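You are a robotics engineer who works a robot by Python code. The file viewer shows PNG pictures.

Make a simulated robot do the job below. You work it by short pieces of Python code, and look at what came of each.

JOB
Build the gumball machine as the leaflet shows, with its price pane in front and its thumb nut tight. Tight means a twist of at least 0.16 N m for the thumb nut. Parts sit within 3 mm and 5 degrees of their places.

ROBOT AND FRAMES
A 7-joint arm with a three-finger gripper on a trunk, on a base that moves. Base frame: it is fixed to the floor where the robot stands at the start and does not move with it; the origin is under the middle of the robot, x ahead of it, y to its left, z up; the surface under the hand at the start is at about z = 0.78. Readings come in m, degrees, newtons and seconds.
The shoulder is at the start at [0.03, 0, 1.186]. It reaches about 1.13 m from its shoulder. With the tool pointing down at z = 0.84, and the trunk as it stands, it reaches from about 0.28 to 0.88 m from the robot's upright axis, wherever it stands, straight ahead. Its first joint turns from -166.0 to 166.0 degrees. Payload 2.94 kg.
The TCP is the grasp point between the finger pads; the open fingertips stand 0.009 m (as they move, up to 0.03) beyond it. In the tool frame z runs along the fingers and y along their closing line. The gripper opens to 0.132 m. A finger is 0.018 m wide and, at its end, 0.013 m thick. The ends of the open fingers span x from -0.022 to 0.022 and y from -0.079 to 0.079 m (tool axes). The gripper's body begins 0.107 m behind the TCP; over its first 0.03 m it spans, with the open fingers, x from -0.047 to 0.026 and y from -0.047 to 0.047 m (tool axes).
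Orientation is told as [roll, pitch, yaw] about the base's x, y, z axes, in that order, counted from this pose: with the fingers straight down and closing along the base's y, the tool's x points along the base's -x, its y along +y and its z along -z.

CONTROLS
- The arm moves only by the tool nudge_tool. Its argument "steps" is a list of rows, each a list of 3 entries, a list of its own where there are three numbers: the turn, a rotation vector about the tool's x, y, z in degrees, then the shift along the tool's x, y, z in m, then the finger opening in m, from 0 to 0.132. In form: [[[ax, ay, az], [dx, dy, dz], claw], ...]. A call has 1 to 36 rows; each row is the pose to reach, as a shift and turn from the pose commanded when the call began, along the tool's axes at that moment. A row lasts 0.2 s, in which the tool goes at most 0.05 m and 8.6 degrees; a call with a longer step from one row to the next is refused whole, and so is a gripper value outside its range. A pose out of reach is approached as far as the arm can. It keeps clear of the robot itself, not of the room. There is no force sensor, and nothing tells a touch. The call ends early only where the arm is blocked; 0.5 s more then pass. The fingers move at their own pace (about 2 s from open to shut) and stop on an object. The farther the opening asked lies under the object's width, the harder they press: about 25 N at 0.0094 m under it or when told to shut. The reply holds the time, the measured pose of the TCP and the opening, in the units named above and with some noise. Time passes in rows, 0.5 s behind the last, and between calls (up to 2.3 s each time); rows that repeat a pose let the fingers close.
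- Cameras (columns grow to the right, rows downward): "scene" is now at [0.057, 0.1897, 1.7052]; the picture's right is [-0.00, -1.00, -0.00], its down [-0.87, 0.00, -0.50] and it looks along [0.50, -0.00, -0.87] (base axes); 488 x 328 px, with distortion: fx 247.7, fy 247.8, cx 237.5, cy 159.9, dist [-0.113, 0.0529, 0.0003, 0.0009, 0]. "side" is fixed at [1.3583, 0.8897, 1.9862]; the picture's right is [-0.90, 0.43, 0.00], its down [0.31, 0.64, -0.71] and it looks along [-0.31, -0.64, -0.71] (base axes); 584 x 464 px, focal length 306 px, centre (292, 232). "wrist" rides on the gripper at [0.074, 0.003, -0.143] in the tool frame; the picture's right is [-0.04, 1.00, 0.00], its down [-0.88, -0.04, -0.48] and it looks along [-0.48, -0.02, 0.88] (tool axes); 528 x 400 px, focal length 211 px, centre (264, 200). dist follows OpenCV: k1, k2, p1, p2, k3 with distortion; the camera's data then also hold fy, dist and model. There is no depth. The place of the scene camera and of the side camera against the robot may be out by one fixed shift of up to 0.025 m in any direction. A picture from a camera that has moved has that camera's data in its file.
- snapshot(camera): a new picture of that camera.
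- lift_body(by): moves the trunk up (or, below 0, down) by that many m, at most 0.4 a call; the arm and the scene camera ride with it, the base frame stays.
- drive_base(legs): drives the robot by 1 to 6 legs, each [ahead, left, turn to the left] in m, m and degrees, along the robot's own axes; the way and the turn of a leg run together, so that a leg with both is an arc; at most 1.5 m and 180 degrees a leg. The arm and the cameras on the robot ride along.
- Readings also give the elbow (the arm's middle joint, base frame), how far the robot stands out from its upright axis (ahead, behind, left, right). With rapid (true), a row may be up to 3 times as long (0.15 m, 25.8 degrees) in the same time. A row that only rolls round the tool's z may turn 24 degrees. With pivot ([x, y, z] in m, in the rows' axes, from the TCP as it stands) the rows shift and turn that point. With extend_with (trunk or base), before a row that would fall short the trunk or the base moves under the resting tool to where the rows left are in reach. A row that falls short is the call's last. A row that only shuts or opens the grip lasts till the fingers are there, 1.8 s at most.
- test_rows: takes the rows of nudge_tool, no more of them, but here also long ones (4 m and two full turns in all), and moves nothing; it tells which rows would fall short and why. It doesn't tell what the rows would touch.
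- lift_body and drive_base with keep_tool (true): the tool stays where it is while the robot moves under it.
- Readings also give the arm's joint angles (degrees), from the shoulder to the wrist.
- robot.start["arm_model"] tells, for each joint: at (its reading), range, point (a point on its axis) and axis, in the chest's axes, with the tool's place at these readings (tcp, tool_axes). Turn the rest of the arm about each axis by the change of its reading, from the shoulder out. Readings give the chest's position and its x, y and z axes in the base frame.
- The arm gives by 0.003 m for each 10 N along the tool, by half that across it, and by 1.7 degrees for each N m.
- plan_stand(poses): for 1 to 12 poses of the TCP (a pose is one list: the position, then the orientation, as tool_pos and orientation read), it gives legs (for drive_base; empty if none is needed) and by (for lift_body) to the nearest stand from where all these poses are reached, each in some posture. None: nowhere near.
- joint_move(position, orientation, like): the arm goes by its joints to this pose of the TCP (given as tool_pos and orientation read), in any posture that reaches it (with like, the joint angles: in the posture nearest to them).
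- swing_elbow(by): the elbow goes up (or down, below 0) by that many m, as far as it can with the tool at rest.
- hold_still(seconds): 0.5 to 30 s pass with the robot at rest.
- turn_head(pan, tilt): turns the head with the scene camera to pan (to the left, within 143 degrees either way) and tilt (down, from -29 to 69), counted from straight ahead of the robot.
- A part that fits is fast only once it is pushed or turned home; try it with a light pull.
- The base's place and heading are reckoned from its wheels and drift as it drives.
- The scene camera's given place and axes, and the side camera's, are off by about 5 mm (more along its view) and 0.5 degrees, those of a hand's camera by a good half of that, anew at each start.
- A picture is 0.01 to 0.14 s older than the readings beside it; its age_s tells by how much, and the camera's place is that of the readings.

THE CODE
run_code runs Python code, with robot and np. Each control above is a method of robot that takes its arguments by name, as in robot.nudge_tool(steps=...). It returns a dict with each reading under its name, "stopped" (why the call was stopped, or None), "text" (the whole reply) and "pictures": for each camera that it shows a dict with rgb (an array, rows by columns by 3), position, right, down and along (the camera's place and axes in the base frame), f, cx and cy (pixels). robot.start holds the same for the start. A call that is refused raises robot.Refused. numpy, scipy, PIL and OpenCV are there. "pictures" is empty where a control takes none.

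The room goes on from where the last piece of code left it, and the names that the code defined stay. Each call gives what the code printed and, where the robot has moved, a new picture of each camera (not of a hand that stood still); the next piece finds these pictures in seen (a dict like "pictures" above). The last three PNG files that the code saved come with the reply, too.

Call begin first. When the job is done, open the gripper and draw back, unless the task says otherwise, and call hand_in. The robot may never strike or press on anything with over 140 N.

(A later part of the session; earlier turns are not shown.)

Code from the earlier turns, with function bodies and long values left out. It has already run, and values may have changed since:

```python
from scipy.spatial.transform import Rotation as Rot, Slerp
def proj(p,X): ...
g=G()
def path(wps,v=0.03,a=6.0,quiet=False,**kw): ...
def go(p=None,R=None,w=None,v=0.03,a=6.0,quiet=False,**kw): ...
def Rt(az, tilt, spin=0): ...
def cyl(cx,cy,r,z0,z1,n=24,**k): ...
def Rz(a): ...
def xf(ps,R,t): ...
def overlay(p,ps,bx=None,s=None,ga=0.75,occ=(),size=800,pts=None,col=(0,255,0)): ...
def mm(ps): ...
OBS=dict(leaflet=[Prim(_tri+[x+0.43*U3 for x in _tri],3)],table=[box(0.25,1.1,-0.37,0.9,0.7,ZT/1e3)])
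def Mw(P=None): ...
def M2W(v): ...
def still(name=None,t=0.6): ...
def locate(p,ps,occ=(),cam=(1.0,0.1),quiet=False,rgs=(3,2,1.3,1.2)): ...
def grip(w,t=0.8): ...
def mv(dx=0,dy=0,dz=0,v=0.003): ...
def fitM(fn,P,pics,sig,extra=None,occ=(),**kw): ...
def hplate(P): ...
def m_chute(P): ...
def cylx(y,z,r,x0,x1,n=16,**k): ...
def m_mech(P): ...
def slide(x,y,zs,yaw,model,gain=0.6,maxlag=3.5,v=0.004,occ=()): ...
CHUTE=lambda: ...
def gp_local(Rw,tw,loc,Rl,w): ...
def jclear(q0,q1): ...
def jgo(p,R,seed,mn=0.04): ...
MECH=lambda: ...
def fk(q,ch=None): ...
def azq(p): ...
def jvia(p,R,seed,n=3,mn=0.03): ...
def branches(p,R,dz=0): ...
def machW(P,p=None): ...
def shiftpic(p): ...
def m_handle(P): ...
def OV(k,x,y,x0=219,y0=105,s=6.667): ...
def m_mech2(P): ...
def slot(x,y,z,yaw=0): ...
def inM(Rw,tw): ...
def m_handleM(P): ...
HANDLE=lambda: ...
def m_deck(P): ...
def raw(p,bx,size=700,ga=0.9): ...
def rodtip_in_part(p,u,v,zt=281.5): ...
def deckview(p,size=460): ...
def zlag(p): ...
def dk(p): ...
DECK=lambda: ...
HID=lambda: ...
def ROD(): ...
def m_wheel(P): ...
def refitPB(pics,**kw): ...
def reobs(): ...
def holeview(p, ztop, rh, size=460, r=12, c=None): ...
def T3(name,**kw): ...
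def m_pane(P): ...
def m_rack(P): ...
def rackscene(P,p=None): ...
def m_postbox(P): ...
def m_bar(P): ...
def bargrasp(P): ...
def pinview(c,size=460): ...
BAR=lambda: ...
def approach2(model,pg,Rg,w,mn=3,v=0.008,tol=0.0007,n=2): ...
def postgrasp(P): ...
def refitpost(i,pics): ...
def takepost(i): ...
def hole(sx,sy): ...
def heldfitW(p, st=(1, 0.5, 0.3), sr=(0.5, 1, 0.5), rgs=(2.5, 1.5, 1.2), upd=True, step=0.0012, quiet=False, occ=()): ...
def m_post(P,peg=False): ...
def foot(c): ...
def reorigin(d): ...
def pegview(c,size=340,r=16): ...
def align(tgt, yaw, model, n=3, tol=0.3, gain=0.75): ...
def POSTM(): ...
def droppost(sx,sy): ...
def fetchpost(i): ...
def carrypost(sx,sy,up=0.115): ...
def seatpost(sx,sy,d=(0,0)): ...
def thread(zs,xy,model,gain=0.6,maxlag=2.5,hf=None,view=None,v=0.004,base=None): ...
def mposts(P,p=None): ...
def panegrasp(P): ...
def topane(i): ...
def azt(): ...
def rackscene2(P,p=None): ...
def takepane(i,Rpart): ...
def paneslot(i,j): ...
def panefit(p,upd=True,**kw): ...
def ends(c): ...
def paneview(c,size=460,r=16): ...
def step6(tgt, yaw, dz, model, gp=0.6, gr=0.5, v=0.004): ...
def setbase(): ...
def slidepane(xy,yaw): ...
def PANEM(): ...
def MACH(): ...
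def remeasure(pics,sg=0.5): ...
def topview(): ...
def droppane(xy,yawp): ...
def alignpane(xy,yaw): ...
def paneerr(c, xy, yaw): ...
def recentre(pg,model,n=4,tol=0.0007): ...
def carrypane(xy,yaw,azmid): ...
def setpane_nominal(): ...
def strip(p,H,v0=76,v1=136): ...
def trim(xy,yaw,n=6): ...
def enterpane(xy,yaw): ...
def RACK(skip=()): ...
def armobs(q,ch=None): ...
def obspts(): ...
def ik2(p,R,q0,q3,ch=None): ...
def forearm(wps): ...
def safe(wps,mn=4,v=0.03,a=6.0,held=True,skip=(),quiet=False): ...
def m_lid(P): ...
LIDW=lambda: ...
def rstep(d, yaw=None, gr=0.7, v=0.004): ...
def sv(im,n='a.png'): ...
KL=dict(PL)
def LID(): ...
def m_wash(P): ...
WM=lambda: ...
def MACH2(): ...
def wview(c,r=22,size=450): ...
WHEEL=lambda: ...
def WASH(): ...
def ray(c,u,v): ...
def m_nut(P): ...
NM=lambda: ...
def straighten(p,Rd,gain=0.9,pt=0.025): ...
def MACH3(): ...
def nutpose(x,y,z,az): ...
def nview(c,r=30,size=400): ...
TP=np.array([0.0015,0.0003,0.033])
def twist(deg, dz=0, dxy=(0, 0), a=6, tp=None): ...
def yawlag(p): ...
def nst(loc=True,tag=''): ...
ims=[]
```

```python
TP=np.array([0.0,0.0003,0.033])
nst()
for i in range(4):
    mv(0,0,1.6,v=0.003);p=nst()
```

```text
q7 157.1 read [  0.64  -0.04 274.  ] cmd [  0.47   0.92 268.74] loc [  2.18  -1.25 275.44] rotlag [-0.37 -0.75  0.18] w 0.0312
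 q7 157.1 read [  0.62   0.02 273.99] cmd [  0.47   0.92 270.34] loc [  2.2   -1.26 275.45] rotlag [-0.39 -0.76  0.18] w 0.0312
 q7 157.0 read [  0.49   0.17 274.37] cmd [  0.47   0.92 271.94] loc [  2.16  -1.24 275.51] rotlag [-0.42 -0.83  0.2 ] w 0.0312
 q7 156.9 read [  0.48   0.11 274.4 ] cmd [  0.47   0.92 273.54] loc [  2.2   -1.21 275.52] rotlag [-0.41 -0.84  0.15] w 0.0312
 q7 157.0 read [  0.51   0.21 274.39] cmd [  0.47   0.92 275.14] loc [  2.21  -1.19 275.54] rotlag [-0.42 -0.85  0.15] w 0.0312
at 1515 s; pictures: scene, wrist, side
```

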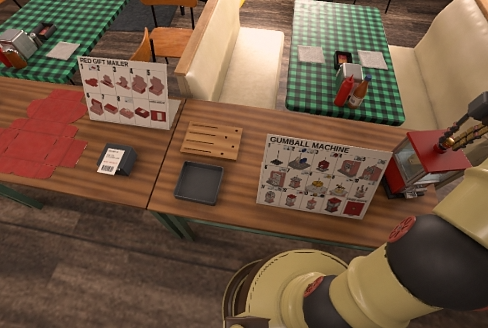

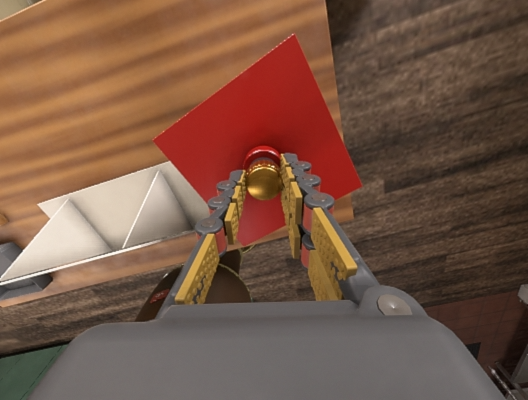

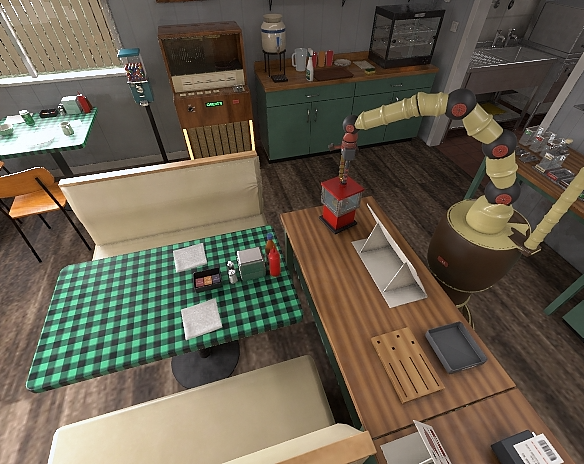

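```python
g.held=None
def rdM(p): return Mw()[0].T@(p['tp']+p['tR']@TP-Mw()[1])*1000
def cmM(): return Mw()[0].T@(g.pc+g.Rc@TP-Mw()[1])*1000
def vert(p):
    z=p['tR'][:,2];rv=np.cross(z,[0,0,-1.]);Q=Rot.from_rotvec(0.85*rv).as_matrix();c0=g.pc+g.Rc@TP;R=Q@g.Rc;return c0-R@TP,R
NUTZ=[276.0-0.5]
def NUTM(z=None): return xf(mm([cyl(0,0,15.05,0,19.6,24)]),Mw()[0],M2W((0.6,0,NUTZ[-1] if z is None else z)))
def st2(tag=''):
    p=still();g.p=p;z=p['tR'][:,2]
    print(tag,'q7',p['q'][6],'read',rdM(p).round(2),'cmd',cmM().round(2),'lean',np.degrees(z[:2]).round(2),'yawlag',yawlag(p)[2].round(2),'w',p['width']);return p
def rewind(zt,q7=-160,xy=(0.3,0.2)):
    p=g.p;mv(0,0,(rdM(p)[2]-2.3)-cmM()[2],v=0.004)
    grip(0.047,0.8)
    twist(q7-g.last['joint angles'][6],a=12);p=st2('back')
    go(*vert(p),quiet=True,v=0.004);p=st2('vert')
    for i in range(4):
        e=np.array([xy[0],xy[1],zt])-rdM(p)
        if np.abs(e[:2]).max()<0.6 and abs(e[2])<1.0: break
        mv(*(0.65*e),v=0.004);p=st2('cen')
    return p
g.p=p
p=rewind(274.0)
c=locate(p,MACH3()+NUTM())
sv(overlay(c,MACH3()+NUTM(),(264,175,45),size=700),'n11.png')
```

```text
width 0.0472
back q7 -159.6 read [ -1.4    1.69 274.73] cmd [  0.47   0.92 272.09] lean [-0.26 -0.01] yawlag -0.2 w 0.0472
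vert q7 -159.6 read [ -1.35   1.73 274.73] cmd [  0.47   0.92 272.09] lean [-0.19 -0.04] yawlag -0.31 w 0.0472
cen q7 -159.6 read [ -0.64   1.   274.51] cmd [  1.54  -0.08 271.62] lean [-0.14  0.  ] yawlag -0.3 w 0.0472
cen q7 -159.6 read [ -0.19   0.51 274.51] cmd [  2.16  -0.6  271.29] lean [-0.14  0.  ] yawlag -0.3 w 0.0472
fit n=419 med=0.17 
 located: vs reading [ 0.33 -1.56  1.71] vs cmd [-2.2  -0.67  4.93] [-0.12 -0.18 -0.28]
at 1527 s; pictures: scene, wrist, side, n11.png
```

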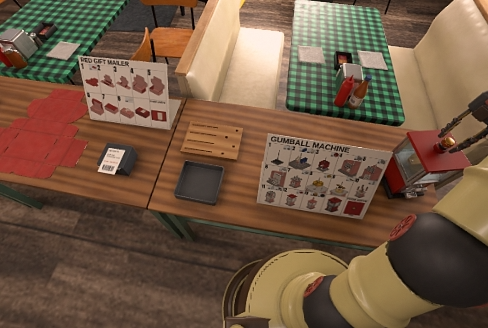

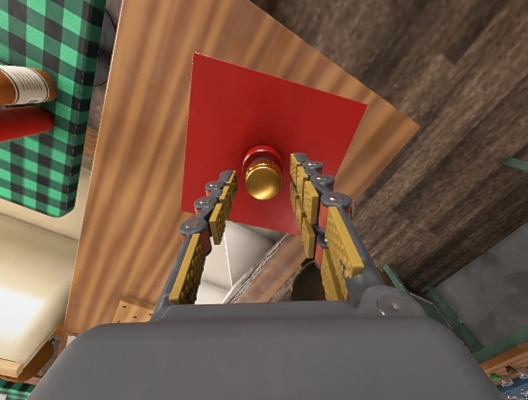

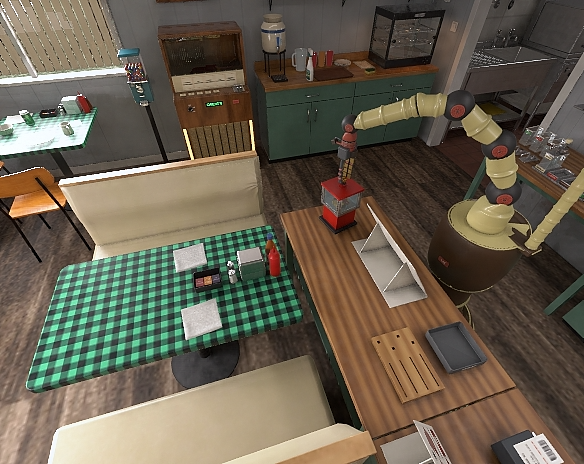

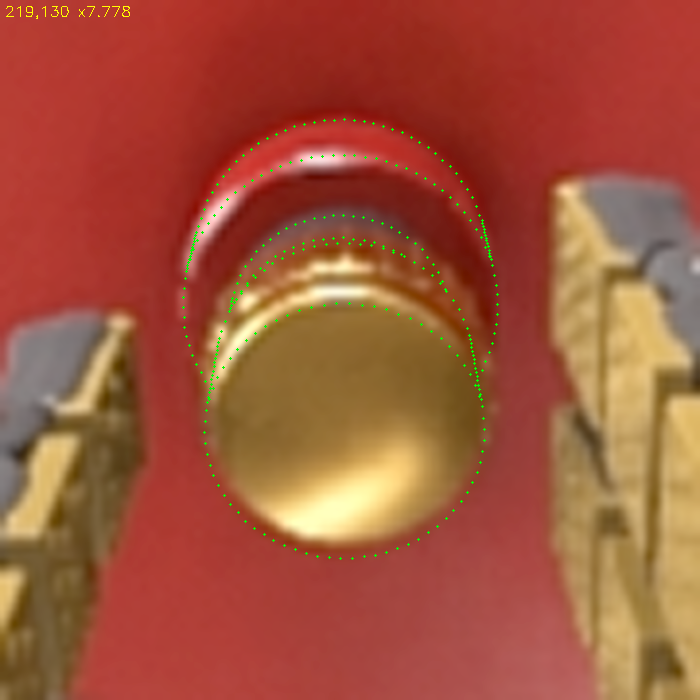

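```python
grip(0.035,0.6);grip(0.021,0.8);p=st2('grip')
for i in range(4):
    d=(rdM(p)[2]-3.0)-cmM()[2]
    twist(80,dz=d-0.3,a=8);p=st2('turn')
    if yawlag(p)[2]>0.55: break
```

```text
width 0.0351
width 0.0308
grip q7 -160.4 read [  1.87  -0.81 274.92] cmd [  2.16  -0.6  271.29] lean [0.23 0.15] yawlag 0.2 w 0.0308
turn q7 -80.0 read [ -0.09  -0.3  274.31] cmd [  2.16  -0.6  271.62] lean [0.4 0.1] yawlag -0.25 w 0.0308
turn q7 -0.1 read [  0.06   0.69 273.7 ] cmd [  2.16  -0.6  271.01] lean [ 0.77 -0.34] yawlag -0.21 w 0.0308
turn q7 80.1 read [  0.24   0.12 272.58] cmd [  2.16  -0.6  270.4 ] lean [ 0.43 -0.31] yawlag -0.18 w 0.0308
turn q7 160.4 read [  0.96  -1.86 273.  ] cmd [  2.16  -0.6  269.28] lean [ 0.04 -0.47] yawlag -0.07 w 0.0308
at 1543 s; pictures: scene, wrist, side
```

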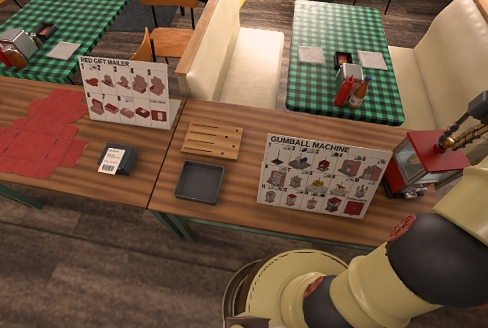

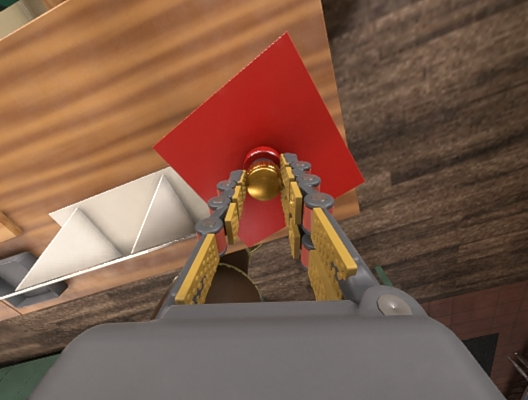

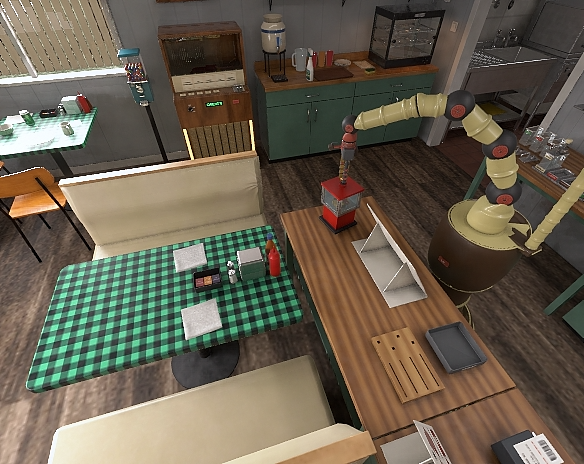

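```python
def stroke(zt,w=0.021,n=4,tot=320,lim=0.5):
    p=rewind(zt)
    grip(0.035,0.6);grip(w,0.8);p=st2('grip')
    for i in range(n):
        d=(rdM(p)[2]-2.8)-cmM()[2]
        twist(tot/n,dz=0.6*d-2.0*tot/n/360,a=8);p=st2('turn')
        if yawlag(p)[2]>lim: print('resists');break
    return p
p=stroke(272.5)
```

```text
width 0.0471
back q7 -160.2 read [  0.93  -1.89 272.33] cmd [  2.16  -0.6  270.7 ] lean [-0.05  0.01] yawlag -0.2 w 0.0471
vert q7 -160.2 read [  0.9   -1.88 272.33] cmd [  2.16  -0.6  270.7 ] lean [-0.05  0.01] yawlag -0.21 w 0.0471
cen q7 -160.2 read [  0.01   1.07 273.67] cmd [  1.77   0.76 270.81] lean [-0.1   0.09] yawlag -0.29 w 0.0471
cen q7 -160.1 read [  0.28   0.24 272.13] cmd [  1.96   0.19 270.05] lean [-0.07  0.09] yawlag -0.23 w 0.0471
width 0.0352
width 0.0312
grip q7 -160.3 read [ -0.38  -0.12 273.2 ] cmd [  1.96   0.19 270.05] lean [ 0.08 -0.14] yawlag -0.02 w 0.0312
turn q7 -80.6 read [  0.69   0.64 272.21] cmd [  1.96   0.19 269.82] lean [0.36 0.31] yawlag -0.31 w 0.0305
turn q7 -0.6 read [  0.91  -0.12 271.61] cmd [  1.96   0.19 269.13] lean [ 0.9  -0.34] yawlag -0.07 w 0.0305
turn q7 79.7 read [  0.68  -0.07 271.49] cmd [  1.96   0.19 268.49] lean [ 0.56 -0.63] yawlag 0.12 w 0.0305
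turn q7 159.9 read [ -0.05  -0.41 270.97] cmd [  1.96   0.19 268.16] lean [-0.08 -0.64] yawlag 0.16 w 0.0305
at 1571 s; pictures: scene, wrist, side
```

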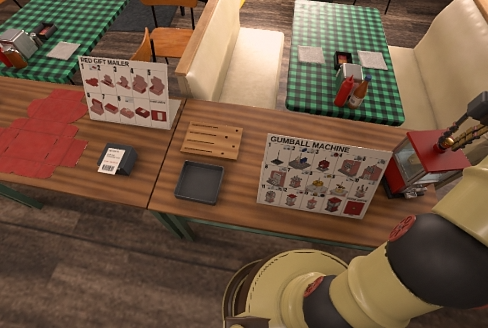

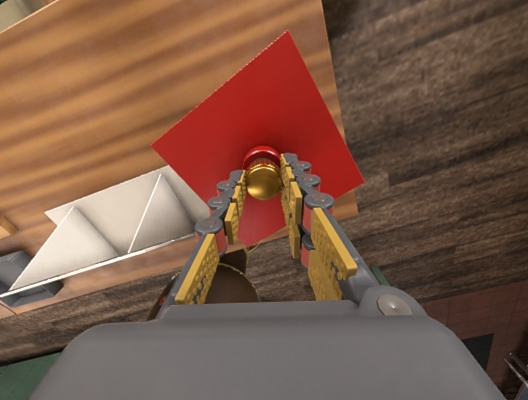

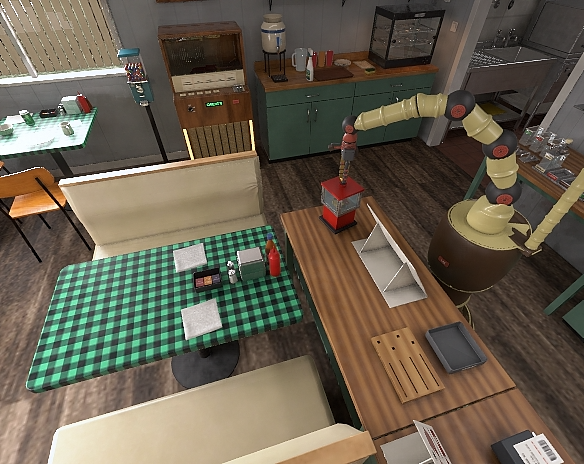

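```python
p=stroke(270.6,n=8)
Q,cs,mod=fitM(m_lid,KL,[p],dict(x=2,y=2,yaw=2),cam=(0.3,0.03))
```

```text
width 0.0474
back q7 -159.9 read [  0.51   1.4  270.85] cmd [  1.96   0.19 268.67] lean [0.1  0.09] yawlag -0.06 w 0.0474
vert q7 -159.6 read [  0.26   0.59 272.68] cmd [  1.96   0.19 268.67] lean [ 0.07 -0.27] yawlag -0.09 w 0.0474
cen q7 -159.6 read [ -0.12   0.71 270.38] cmd [  1.98  -0.06 267.32] lean [ 0.07 -0.29] yawlag -0.13 w 0.0474
width 0.0353
width 0.0311
grip q7 -159.4 read [  0.29   0.66 271.34] cmd [  1.98  -0.06 267.32] lean [-0.13 -0.2 ] yawlag -0.24 w 0.0311
turn q7 -119.7 read [  0.73   0.98 271.85] cmd [  1.98  -0.06 267.83] lean [-0.14  0.08] yawlag -0.06 w 0.0311
turn q7 -80.4 read [  1.23   0.32 272.13] cmd [  1.98  -0.06 268.34] lean [0.37 0.36] yawlag -0.03 w 0.0311
turn q7 -40.6 read [  1.28   0.41 271.31] cmd [  1.98  -0.06 268.71] lean [ 0.64 -0.1 ] yawlag 0.23 w 0.0311
turn q7 -0.1 read [  1.27  -0.82 272.2 ] cmd [  1.98  -0.06 268.37] lean [ 0.59 -0.2 ] yawlag -0.01 w 0.0311
turn q7 40.2 read [ -0.05  -0.82 270.9 ] cmd [  1.98  -0.06 268.76] lean [ 0.42 -0.7 ] yawlag 0.02 w 0.0305
turn q7 79.9 read [ -0.77  -0.51 270.51] cmd [  1.98  -0.06 268.14] lean [ 0.32 -0.46] yawlag 0.21 w 0.0305
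turn q7 120.2 read [  0.61  -0.67 270.17] cmd [  1.98  -0.06 267.66] lean [ 0.48 -0.64] yawlag 0.03 w 0.0305
turn q7 160.4 read [  0.23   0.47 269.82] cmd [  1.98  -0.06 267.27] lean [ 0.15 -0.47] yawlag -0.06 w 0.0305
fit n=312 med=0.35 x=0.64(0.32) y=1.32(0.33) yaw=-0.18(0.08)
at 1603 s; pictures: scene, wrist, side
```

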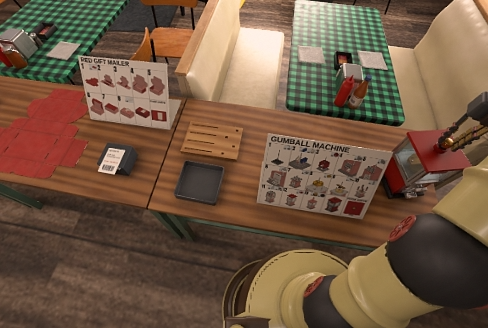

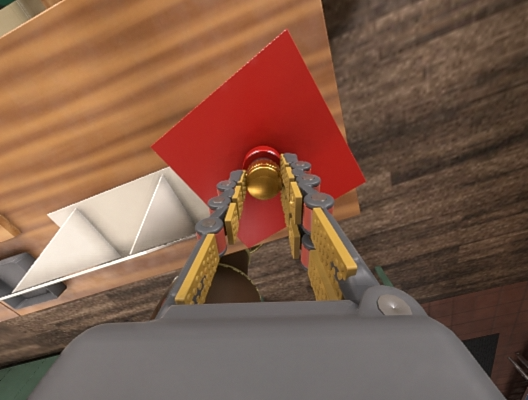

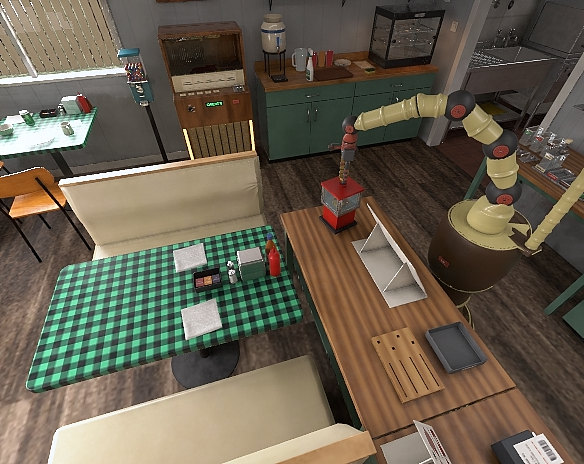

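```python
p=stroke(269.0,n=16,lim=0.45)
```

```text
width 0.0471
back q7 -160.1 read [  1.22   0.07 270.1 ] cmd [  1.98  -0.06 267.52] lean [-0.11  0.05] yawlag -0.11 w 0.0471
vert q7 -160.1 read [  1.24   0.08 270.1 ] cmd [  1.98  -0.06 267.52] lean [-0.11  0.05] yawlag -0.12 w 0.0471
cen q7 -160.0 read [  0.54   0.38 269.77] cmd [  1.37   0.02 266.81] lean [-0.11  0.06] yawlag -0.07 w 0.0471
width 0.0353
width 0.0306
grip q7 -160.2 read [  0.96  -0.14 268.44] cmd [  1.37   0.02 266.81] lean [ 0.2  -0.34] yawlag -0.09 w 0.0306
turn q7 -140.0 read [ -0.28  -0.64 269.09] cmd [  1.37   0.02 266.  ] lean [ 0.13 -0.49] yawlag -0.06 w 0.0306
turn q7 -120.2 read [ -0.09  -0.56 269.41] cmd [  1.37   0.02 266.06] lean [ 0.08 -0.41] yawlag -0.06 w 0.0306
turn q7 -100.4 read [ -0.11  -0.27 268.97] cmd [  1.37   0.02 266.28] lean [ 0.22 -0.15] yawlag 0.04 w 0.0306
turn q7 -80.2 read [ -0.2   -0.32 269.1 ] cmd [  1.37   0.02 266.11] lean [ 0.29 -0.14] yawlag -0.28 w 0.0306
turn q7 -60.7 read [ -0.54  -0.2  269.33] cmd [  1.37   0.02 266.11] lean [ 0.37 -0.18] yawlag 0.25 w 0.0306
turn q7 -40.8 read [ -0.49  -0.53 268.8 ] cmd [  1.37   0.02 266.25] lean [ 0.36 -0.22] yawlag 0.27 w 0.0306
turn q7 -20.7 read [  0.64  -0.63 268.41] cmd [  1.37   0.02 265.99] lean [ 0.36 -0.16] yawlag 0.12 w 0.0306
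turn q7 -0.5 read [  0.15   0.07 268.72] cmd [  1.37   0.02 265.65] lean [ 0.3 -0.1] yawlag 0.11 w 0.0306
turn q7 19.3 read [  0.64  -0.2  268.04] cmd [  1.37   0.02 265.7 ] lean [ 0.37 -0.36] yawlag 0.4 w 0.0306
turn q7 39.5 read [  0.58   0.55 268.03] cmd [  1.37   0.02 265.31] lean [ 0.37 -0.33] yawlag 0.16 w 0.0306
turn q7 59.8 read [  0.73  -0.24 267.92] cmd [  1.37   0.02 265.15] lean [ 0.31 -0.3 ] yawlag -0.1 w 0.0306
turn q7 79.8 read [  1.29  -0.54 268.22] cmd [  1.37   0.02 265.02] lean [ 0.4 -0.4] yawlag -0.13 w 0.0306
turn q7 99.7 read [  0.95  -0.57 268.39] cmd [  1.37   0.02 265.15] lean [ 0.36 -0.5 ] yawlag 0.09 w 0.0306
turn q7 119.7 read [  0.93  -0.25 268.12] cmd [  1.37   0.02 265.3 ] lean [ 0.2  -0.54] yawlag 0.19 w 0.0306
turn q7 139.3 read [  1.16  -0.82 268.14] cmd [  1.37   0.02 265.2 ] lean [ 0.57 -0.4 ] yawlag 0.15 w 0.0306
turn q7 159.8 read [  1.48  -0.62 267.97] cmd [  1.37   0.02 265.17] lean [ 0.46 -0.6 ] yawlag 0.04 w 0.0306
at 1647 s; pictures: scene, wrist, side
```

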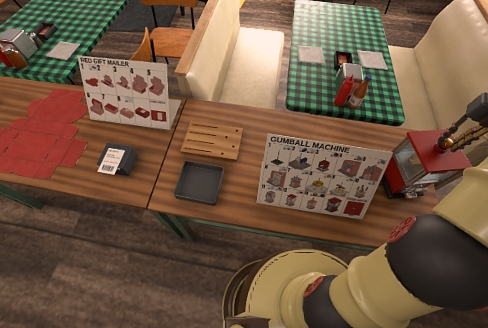

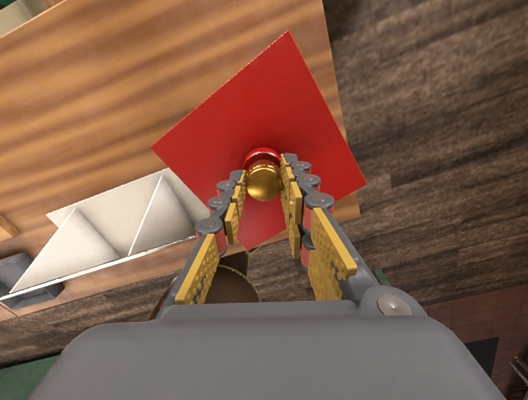

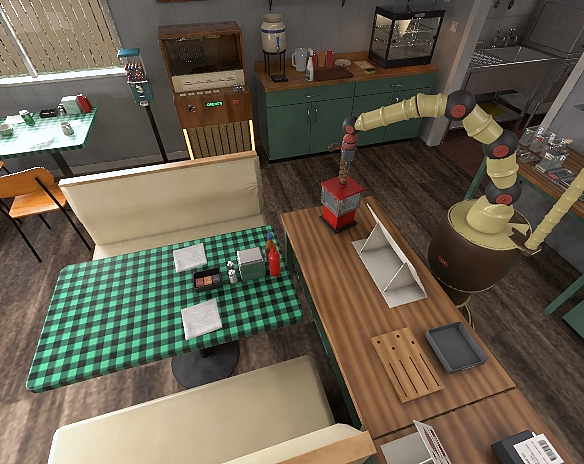

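```python
def sideview(name,zc=268.5,x=-118):
    p=g.p;mv(0,0,(rdM(p)[2]-2.3)-cmM()[2],v=0.004)
    grip(0.047,0.8)
    go(g.pc+[0,0,0.05],quiet=True,v=0.02)
    twist(-70-g.last['joint angles'][6],a=12)
    safe([(M2W((-70,0,350)),Rt(6,25,0),0.1),(M2W((x,0,320)),Rt(6,55,0),0.12),(M2W((x,0,zc-1.8)),Rt(6,62,0),0.12)],quiet=True)
    p=still(name);c=locate(p,MACH3(),quiet=True)
    print('camera',(Mw()[0].T@(np.array(c['position'])-Mw()[1])*1000).round(1))
    return p,c
OBS['nut']=NUTM(268)
p,c=sideview('gap0')
uv=proj(c,M2W((0,0,268))[None])[0].round().astype(int)
sv(np.hstack([raw(c,(uv[0],uv[1],26),700),overlay(c,MACH3()+NUTM(268.6),(uv[0],uv[1],26),size=700)]),'g0.png')
```

```text
width 0.0471
camera [-282.2    1.   270.8]
at 1659 s; pictures: scene, wrist, side, g0.png
```

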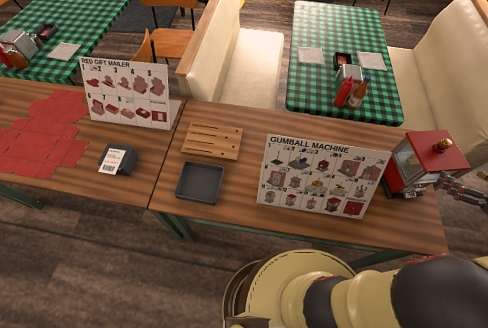

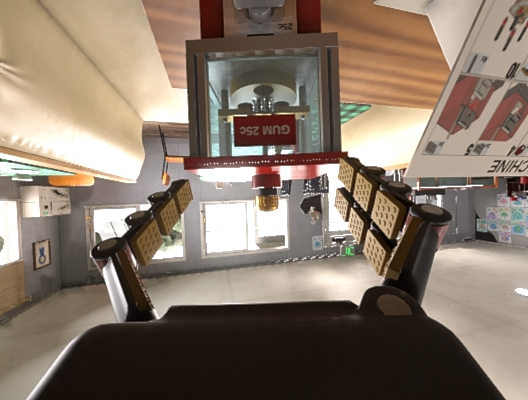

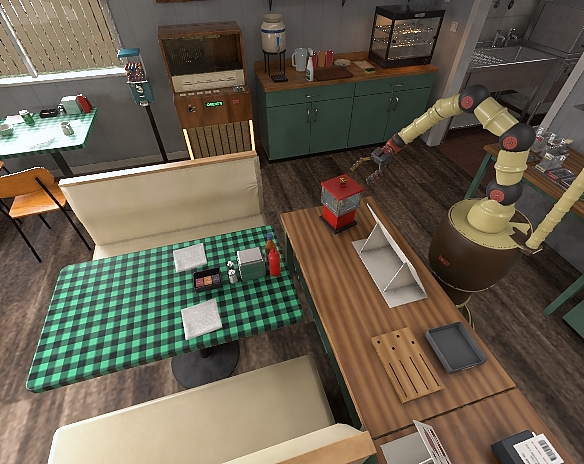

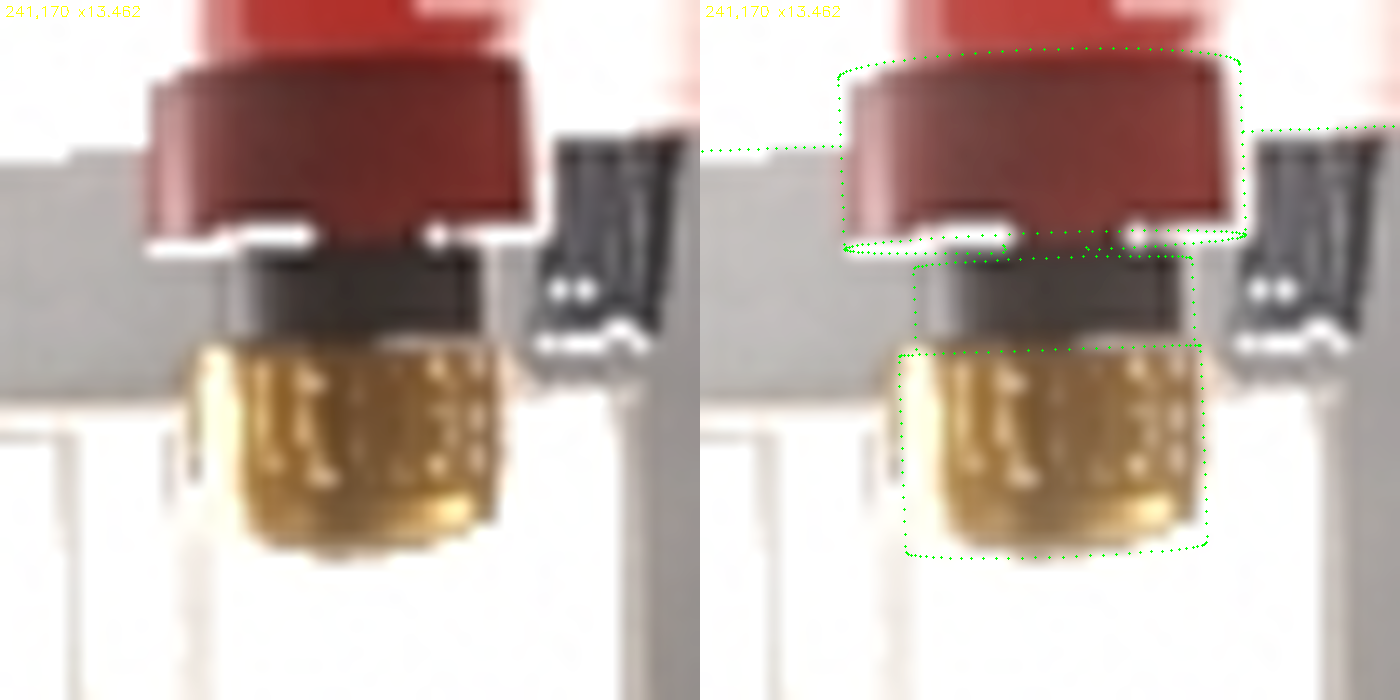

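```python
def backover(zt,q7=-160):
    R=Rt(186,0,180)
    safe([(M2W((-118,0,320)),Rt(6,55,0),0.12),(M2W((-70,0,360)),Rt(6,25,0),0.1),(M2W((1.5,0,zt+45))-R@TP,R,0.05)],quiet=True)
    twist(q7-g.last['joint angles'][6],a=12);p=st2('over')
    go(*vert(p),quiet=True,v=0.004);p=st2('vert')
    for zz in (zt+22,zt+10,zt):
        e=np.array([0.3,0.1,zz])-rdM(p);mv(0.7*e[0],0.7*e[1],e[2],v=0.01);p=st2('down')
    for i in range(4):
        e=np.array([0.3,0.1,zt])-rdM(p)
        if np.abs(e[:2]).max()<0.6 and abs(e[2])<1.0: break
        mv(*(0.65*e),v=0.004);p=st2('cen')
    return p
p=backover(267.3)
c=locate(p,MACH3())
sv(overlay(c,MACH3()+NUTM(266.5),(264,175,45),size=700),'n12.png')
```

```text
over q7 -160.2 read [  1.15   0.35 314.72] cmd [  1.5  -0.  312.3] lean [0.41 0.09] yawlag 0.01 w 0.0504
vert q7 -159.6 read [  0.85   0.07 315.11] cmd [  1.5  -0.  312.3] lean [-0.02 -0.29] yawlag 0.03 w 0.0504
down q7 -159.7 read [ -0.56   0.77 289.42] cmd [  1.12   0.02 286.49] lean [-0.04 -0.27] yawlag 0.07 w 0.0504
down q7 -159.8 read [ -1.62  -0.98 278.03] cmd [  1.72  -0.45 274.36] lean [-0.04 -0.28] yawlag 0.03 w 0.0504
down q7 -159.6 read [  0.07   1.28 266.18] cmd [  3.06   0.3  263.63] lean [-0.06 -0.26] yawlag 0.04 w 0.0504
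cen q7 -159.6 read [  0.49  -0.23 267.46] cmd [  3.21  -0.46 264.36] lean [-0.08 -0.24] yawlag -0.02 w 0.0504
fit n=385 med=0.18 
 located: vs reading [ 0.01 -1.17  0.39] vs cmd [-2.88 -1.11  3.49] [-0.2  -0.28 -0.03]
at 1673 s; pictures: scene, wrist, side, n12.png
```

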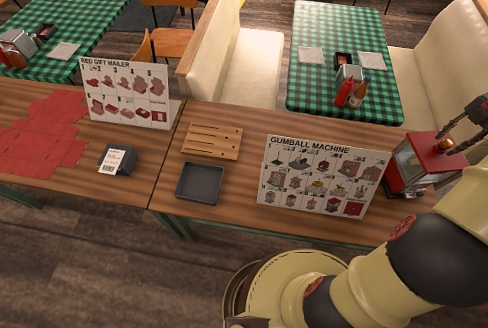

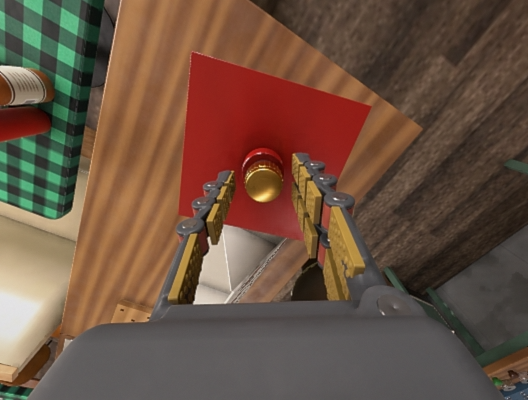

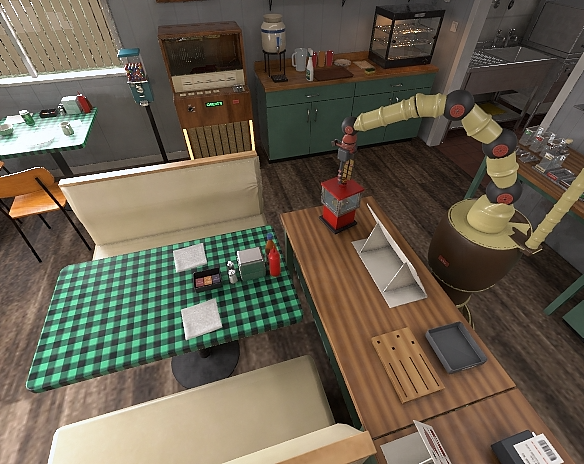

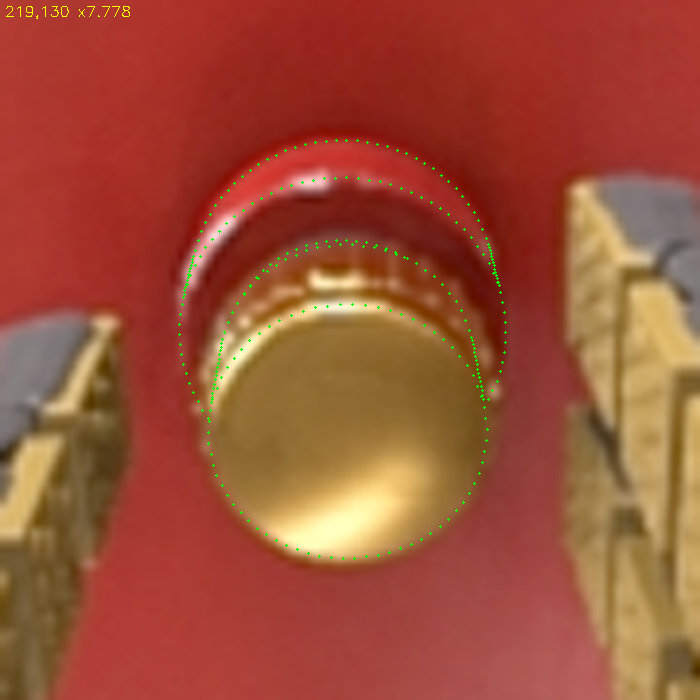

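```python
grip(0.036,0.6);grip(0.020,0.8);p=st2('grip')
LOG=[];crops=[]
def tstep(deg,a=4):
    p=g.p;d=(rdM(p)[2]-2.8)-cmM()[2]
    twist(deg,dz=0.3*d-1.5*deg/360,a=a);p=st2('turn');LOG.append((p['q'][6],yawlag(p)[2],rdM(p)[2]));crops.append(raw(p,(264,178,24),240));return p
for i in range(16):
    p=tstep(10)
    if yawlag(p)[2]>0.6: print('resists');break
cr=crops[-8:];sv(np.hstack(cr),'t0.png')
```

```text
width 0.0364
width 0.0309
grip q7 -159.7 read [  0.82  -1.34 267.23] cmd [  3.21  -0.46 264.36] lean [-0.15 -0.22] yawlag 0.06 w 0.0309
turn q7 -149.9 read [  1.23  -0.84 267.12] cmd [  3.21  -0.46 264.34] lean [ 0.06 -0.24] yawlag 0.15 w 0.0309
turn q7 -139.7 read [  0.4   -2.14 266.22] cmd [  3.21  -0.46 264.3 ] lean [-0.04 -0.2 ] yawlag 0.02 w 0.0309
turn q7 -129.8 read [  0.64  -1.39 266.73] cmd [  3.21  -0.46 263.99] lean [-0.07 -0.19] yawlag 0.24 w 0.0309
turn q7 -119.7 read [  0.47  -1.5  266.24] cmd [  3.21  -0.46 263.93] lean [-0.15 -0.13] yawlag 0.07 w 0.0309
turn q7 -109.4 read [  0.59  -1.39 266.2 ] cmd [  3.21  -0.46 263.74] lean [-0.16 -0.16] yawlag -0.27 w 0.0309
turn q7 -99.9 read [  0.32  -2.2  266.36] cmd [  3.21  -0.46 263.6 ] lean [-0.1  -0.09] yawlag 0.07 w 0.0309
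turn q7 -89.8 read [  0.27  -1.18 266.17] cmd [  3.21  -0.46 263.54] lean [-0.1  -0.08] yawlag 0.03 w 0.0309
turn q7 -79.8 read [  0.5   -1.68 266.48] cmd [  3.21  -0.46 263.45] lean [ 0.04 -0.08] yawlag -0.02 w 0.0309
turn q7 -70.1 read [  0.9   -1.32 266.01] cmd [  3.21  -0.46 263.48] lean [0.22 0.  ] yawlag 0.14 w 0.0309
turn q7 -60.2 read [  0.31  -1.33 266.18] cmd [  3.21  -0.46 263.36] lean [0.15 0.07] yawlag 0.21 w 0.0309
turn q7 -49.9 read [  0.38  -1.16 266.07] cmd [  3.21  -0.46 263.32] lean [ 0.12 -0.08] yawlag 0.13 w 0.0309
turn q7 -40.1 read [ -0.03   0.28 266.32] cmd [  3.21  -0.46 263.26] lean [ 0.36 -0.2 ] yawlag 0.13 w 0.0309
turn q7 -29.9 read [ -0.43   0.83 266.25] cmd [  3.21  -0.46 263.3 ] lean [ 0.19 -0.09] yawlag 0.02 w 0.0309
turn q7 -20.0 read [  0.43   0.38 266.03] cmd [  3.21  -0.46 263.3 ] lean [ 0.39 -0.11] yawlag -0.16 w 0.0309
turn q7 -10.3 read [ -0.31   0.57 265.97] cmd [  3.21  -0.46 263.24] lean [ 0.29 -0.08] yawlag 0.24 w 0.0309
turn q7 -0.7 read [ -0.22   0.64 265.79] cmd [  3.21  -0.46 263.18] lean [ 0.37 -0.26] yawlag 0.6 w 0.0309
resists
at 1704 s; pictures: scene, wrist, side, t0.png
```

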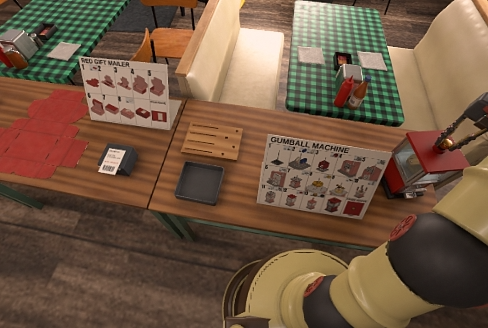

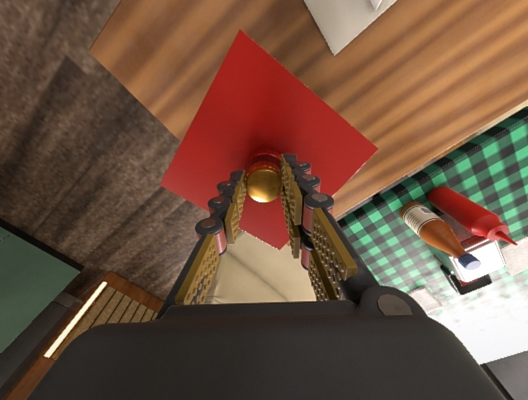

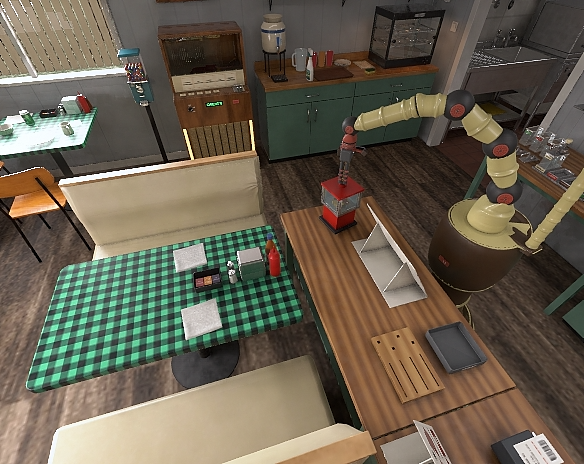

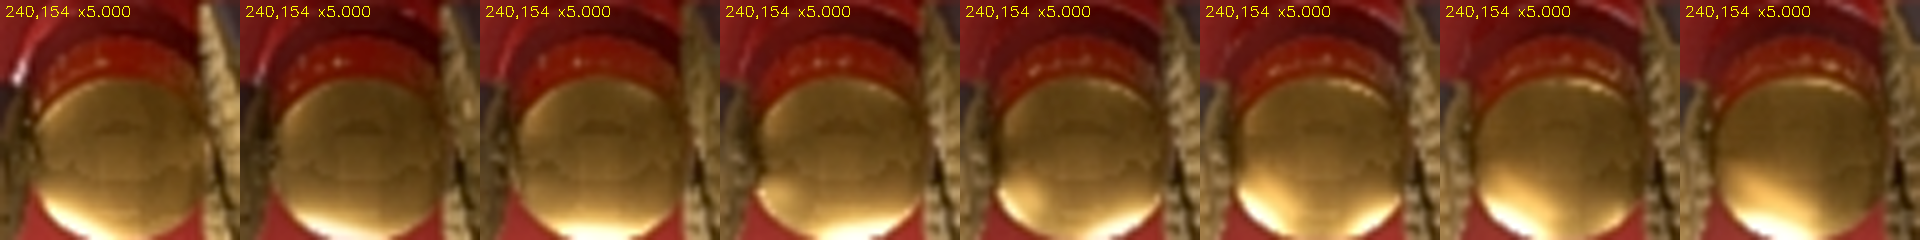

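```python
def lidyaw(p):
    Q,cs,mod=fitM(m_lid,KL,[p],dict(x=2,y=2,z=2,yaw=2),cam=(0.3,0.03),quiet=True);return round(Q['yaw'],2)
print('lid yaw',lidyaw(p))
n0=len(crops)
for i in range(5):
    p=tstep(3,a=1.5);print('   lid yaw',lidyaw(p))
    if yawlag(p)[2]>0.95: break
sv(np.hstack(crops[n0-1:]),'t1.png')
```

```text
lid yaw -0.03
turn q7 2.2 read [ -0.53   0.39 265.7 ] cmd [  3.21  -0.46 263.11] lean [ 0.16 -0.22] yawlag 0.79 w 0.0309
   lid yaw -0.04
turn q7 5.5 read [ -0.2    1.15 266.13] cmd [  3.21  -0.46 263.03] lean [ 0.19 -0.05] yawlag 0.39 w 0.0313
   lid yaw 0.03
turn q7 8.4 read [  0.27   0.29 265.6 ] cmd [  3.21  -0.46 263.11] lean [ 0.58 -0.29] yawlag 0.53 w 0.0313
   lid yaw 0.03
turn q7 11.7 read [ -0.24   0.75 265.83] cmd [  3.21  -0.46 263.01] lean [0.3  0.11] yawlag 0.26 w 0.0308
   lid yaw 0.02
turn q7 14.4 read [  0.31   0.86 265.78] cmd [  3.21  -0.46 263.  ] lean [ 0.38 -0.13] yawlag 0.53 w 0.0308
   lid yaw 0.0
at 1710 s; pictures: scene, wrist, side, t1.png
```

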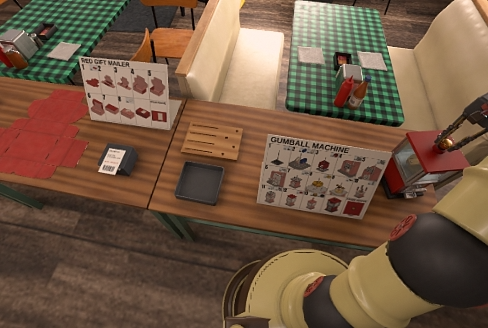

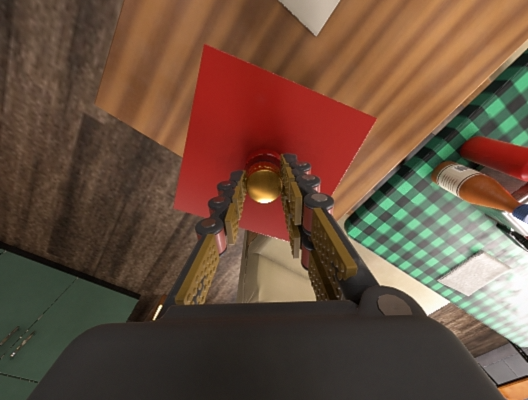

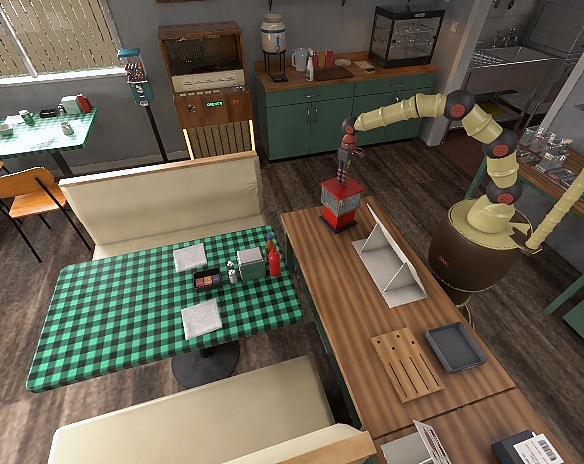

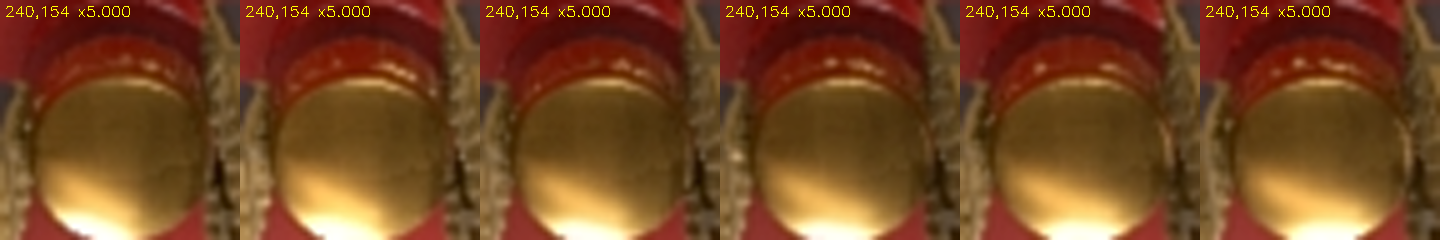

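```python
def qstep(deg,dz=True):
    p=g.p;d=(rdM(p)[2]-2.8)-cmM()[2]
    twist(deg,dz=0.3*d if dz else 0,a=1.5);p=still();g.p=p;return p
Ls=[];PP=[]
for i in range(14):
    p=qstep(3);Ls.append(yawlag(p)[2]);PP.append(p)
    if Ls[-1]>1.2: break
print('gripped',np.round(Ls,2),'mean %.2f sd %.2f'%(np.mean(Ls),np.std(Ls)),[q['width'] for q in PP],'lid',lidyaw(p),rdM(p).round(2))
grip(0.047,0.8);p=st2('open')
Lf=[]
twist(-3*len(Ls)-3,a=6)
qstep(3,False)
for i in range(14):
    p=qstep(3,False);Lf.append(yawlag(p)[2])
print('free',np.round(Lf,2),'mean %.2f sd %.2f'%(np.mean(Lf),np.std(Lf)))
print('twist N m: %.2f +- %.2f'%((np.mean(Ls)-np.mean(Lf))/1.7,np.hypot(np.std(Ls),np.std(Lf))/np.sqrt(14)/1.7))
```

```text
gripped [0.33 0.37 0.36 0.12 0.59 0.86 0.5  0.56 0.63 0.51 0.44 0.38 0.54 0.48] mean 0.48 sd 0.17 [0.0308, 0.0308, 0.0308, 0.0308, 0.0308, 0.0308, 0.0308, 0.0308, 0.0308, 0.0314, 0.0307, 0.0307, 0.0307, 0.0307] lid -0.07 [  0.83   0.98 264.69]
width 0.0468
open q7 56.7 read [ -0.35   0.07 265.95] cmd [  3.21  -0.46 262.31] lean [ 0.49 -0.01] yawlag -0.03 w 0.0468
free [ 0.02  0.03  0.01  0.08 -0.02  0.09  0.13 -0.01 -0.    0.03  0.07  0.26  0.03 -0.08] mean 0.05 sd 0.08
twist N m: 0.25 +- 0.03
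at 1753 s; pictures: scene, wrist, side
```

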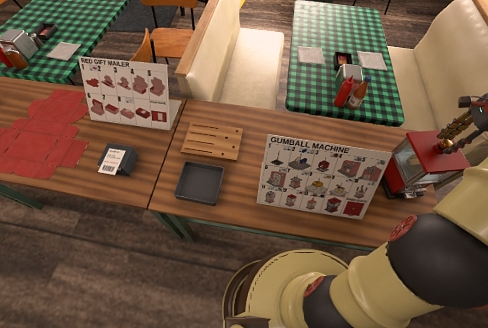

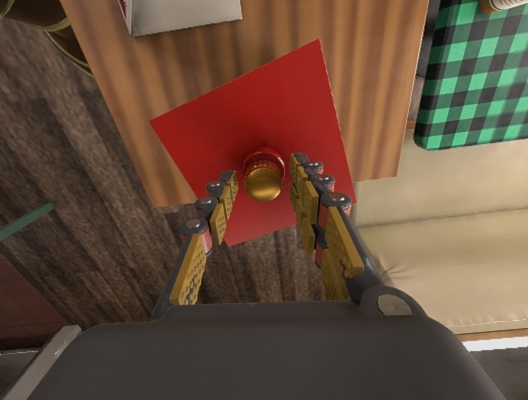

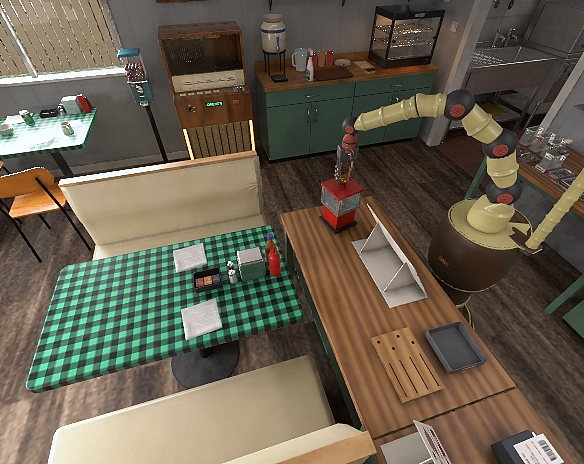

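```python
twist(55,a=8);p=st2('pos')
for i in range(3):
    e=np.array([0.3,0.1,266.3])-rdM(p)
    if np.abs(e[:2]).max()<0.6 and abs(e[2])<1.0: break
    mv(*(0.65*e),v=0.004);p=st2('cen')
pa=p
grip(0.036,0.6);grip(0.018,0.8);p=st2('grip')
L2=[]
for i in range(20):
    p=qstep(1);L2.append(yawlag(p)[2])
    if L2[-1]>1.2: break
print('gripped',np.round(L2,2),'mean of last 15 %.2f'%np.mean(L2[5:]),'lid',lidyaw(p))
grip(0.047,0.8);p=st2('open')
twist(-len(L2),a=4);pb=st2('same')
sv(np.hstack([raw(q,(264,176,24),720) for q in (pa,pb)]),'t2.png')
```

```text
pos q7 111.9 read [  2.15  -1.11 265.85] cmd [  3.21  -0.46 262.31] lean [ 0.4  -0.39] yawlag 0.04 w 0.0468
cen q7 111.9 read [  0.36  -0.83 265.8 ] cmd [  2.01   0.32 262.6 ] lean [ 0.4  -0.35] yawlag 0.12 w 0.0468
cen q7 111.9 read [  0.49  -0.93 265.7 ] cmd [  1.97   0.92 262.93] lean [ 0.4  -0.35] yawlag 0.12 w 0.0468
cen q7 111.9 read [  0.74   0.79 267.15] cmd [  1.84   1.6  263.32] lean [ 0.34 -0.35] yawlag 0.1 w 0.0468
width 0.0359
width 0.0312
grip q7 111.6 read [  0.29   0.66 267.14] cmd [  1.84   1.6  263.32] lean [ 0.69 -0.24] yawlag 0.13 w 0.0312
gripped [0.26 0.33 0.52 0.28 0.65 0.59 0.56 0.52 0.17 0.43 0.32 0.6  0.41 0.47 0.53 0.4  0.4  0.27 0.8  0.89] mean of last 15 0.49 lid -0.23
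width 0.0468
open q7 132.1 read [  0.41  -0.14 266.12] cmd [  1.84   1.6  264.74] lean [ 0.47 -0.54] yawlag 0.09 w 0.0468
same q7 112.2 read [ -1.13   1.27 267.58] cmd [  1.84   1.6  264.74] lean [ 0.23 -0.4 ] yawlag -0.09 w 0.0468
at 1789 s; pictures: scene, wrist, side, t2.png
```

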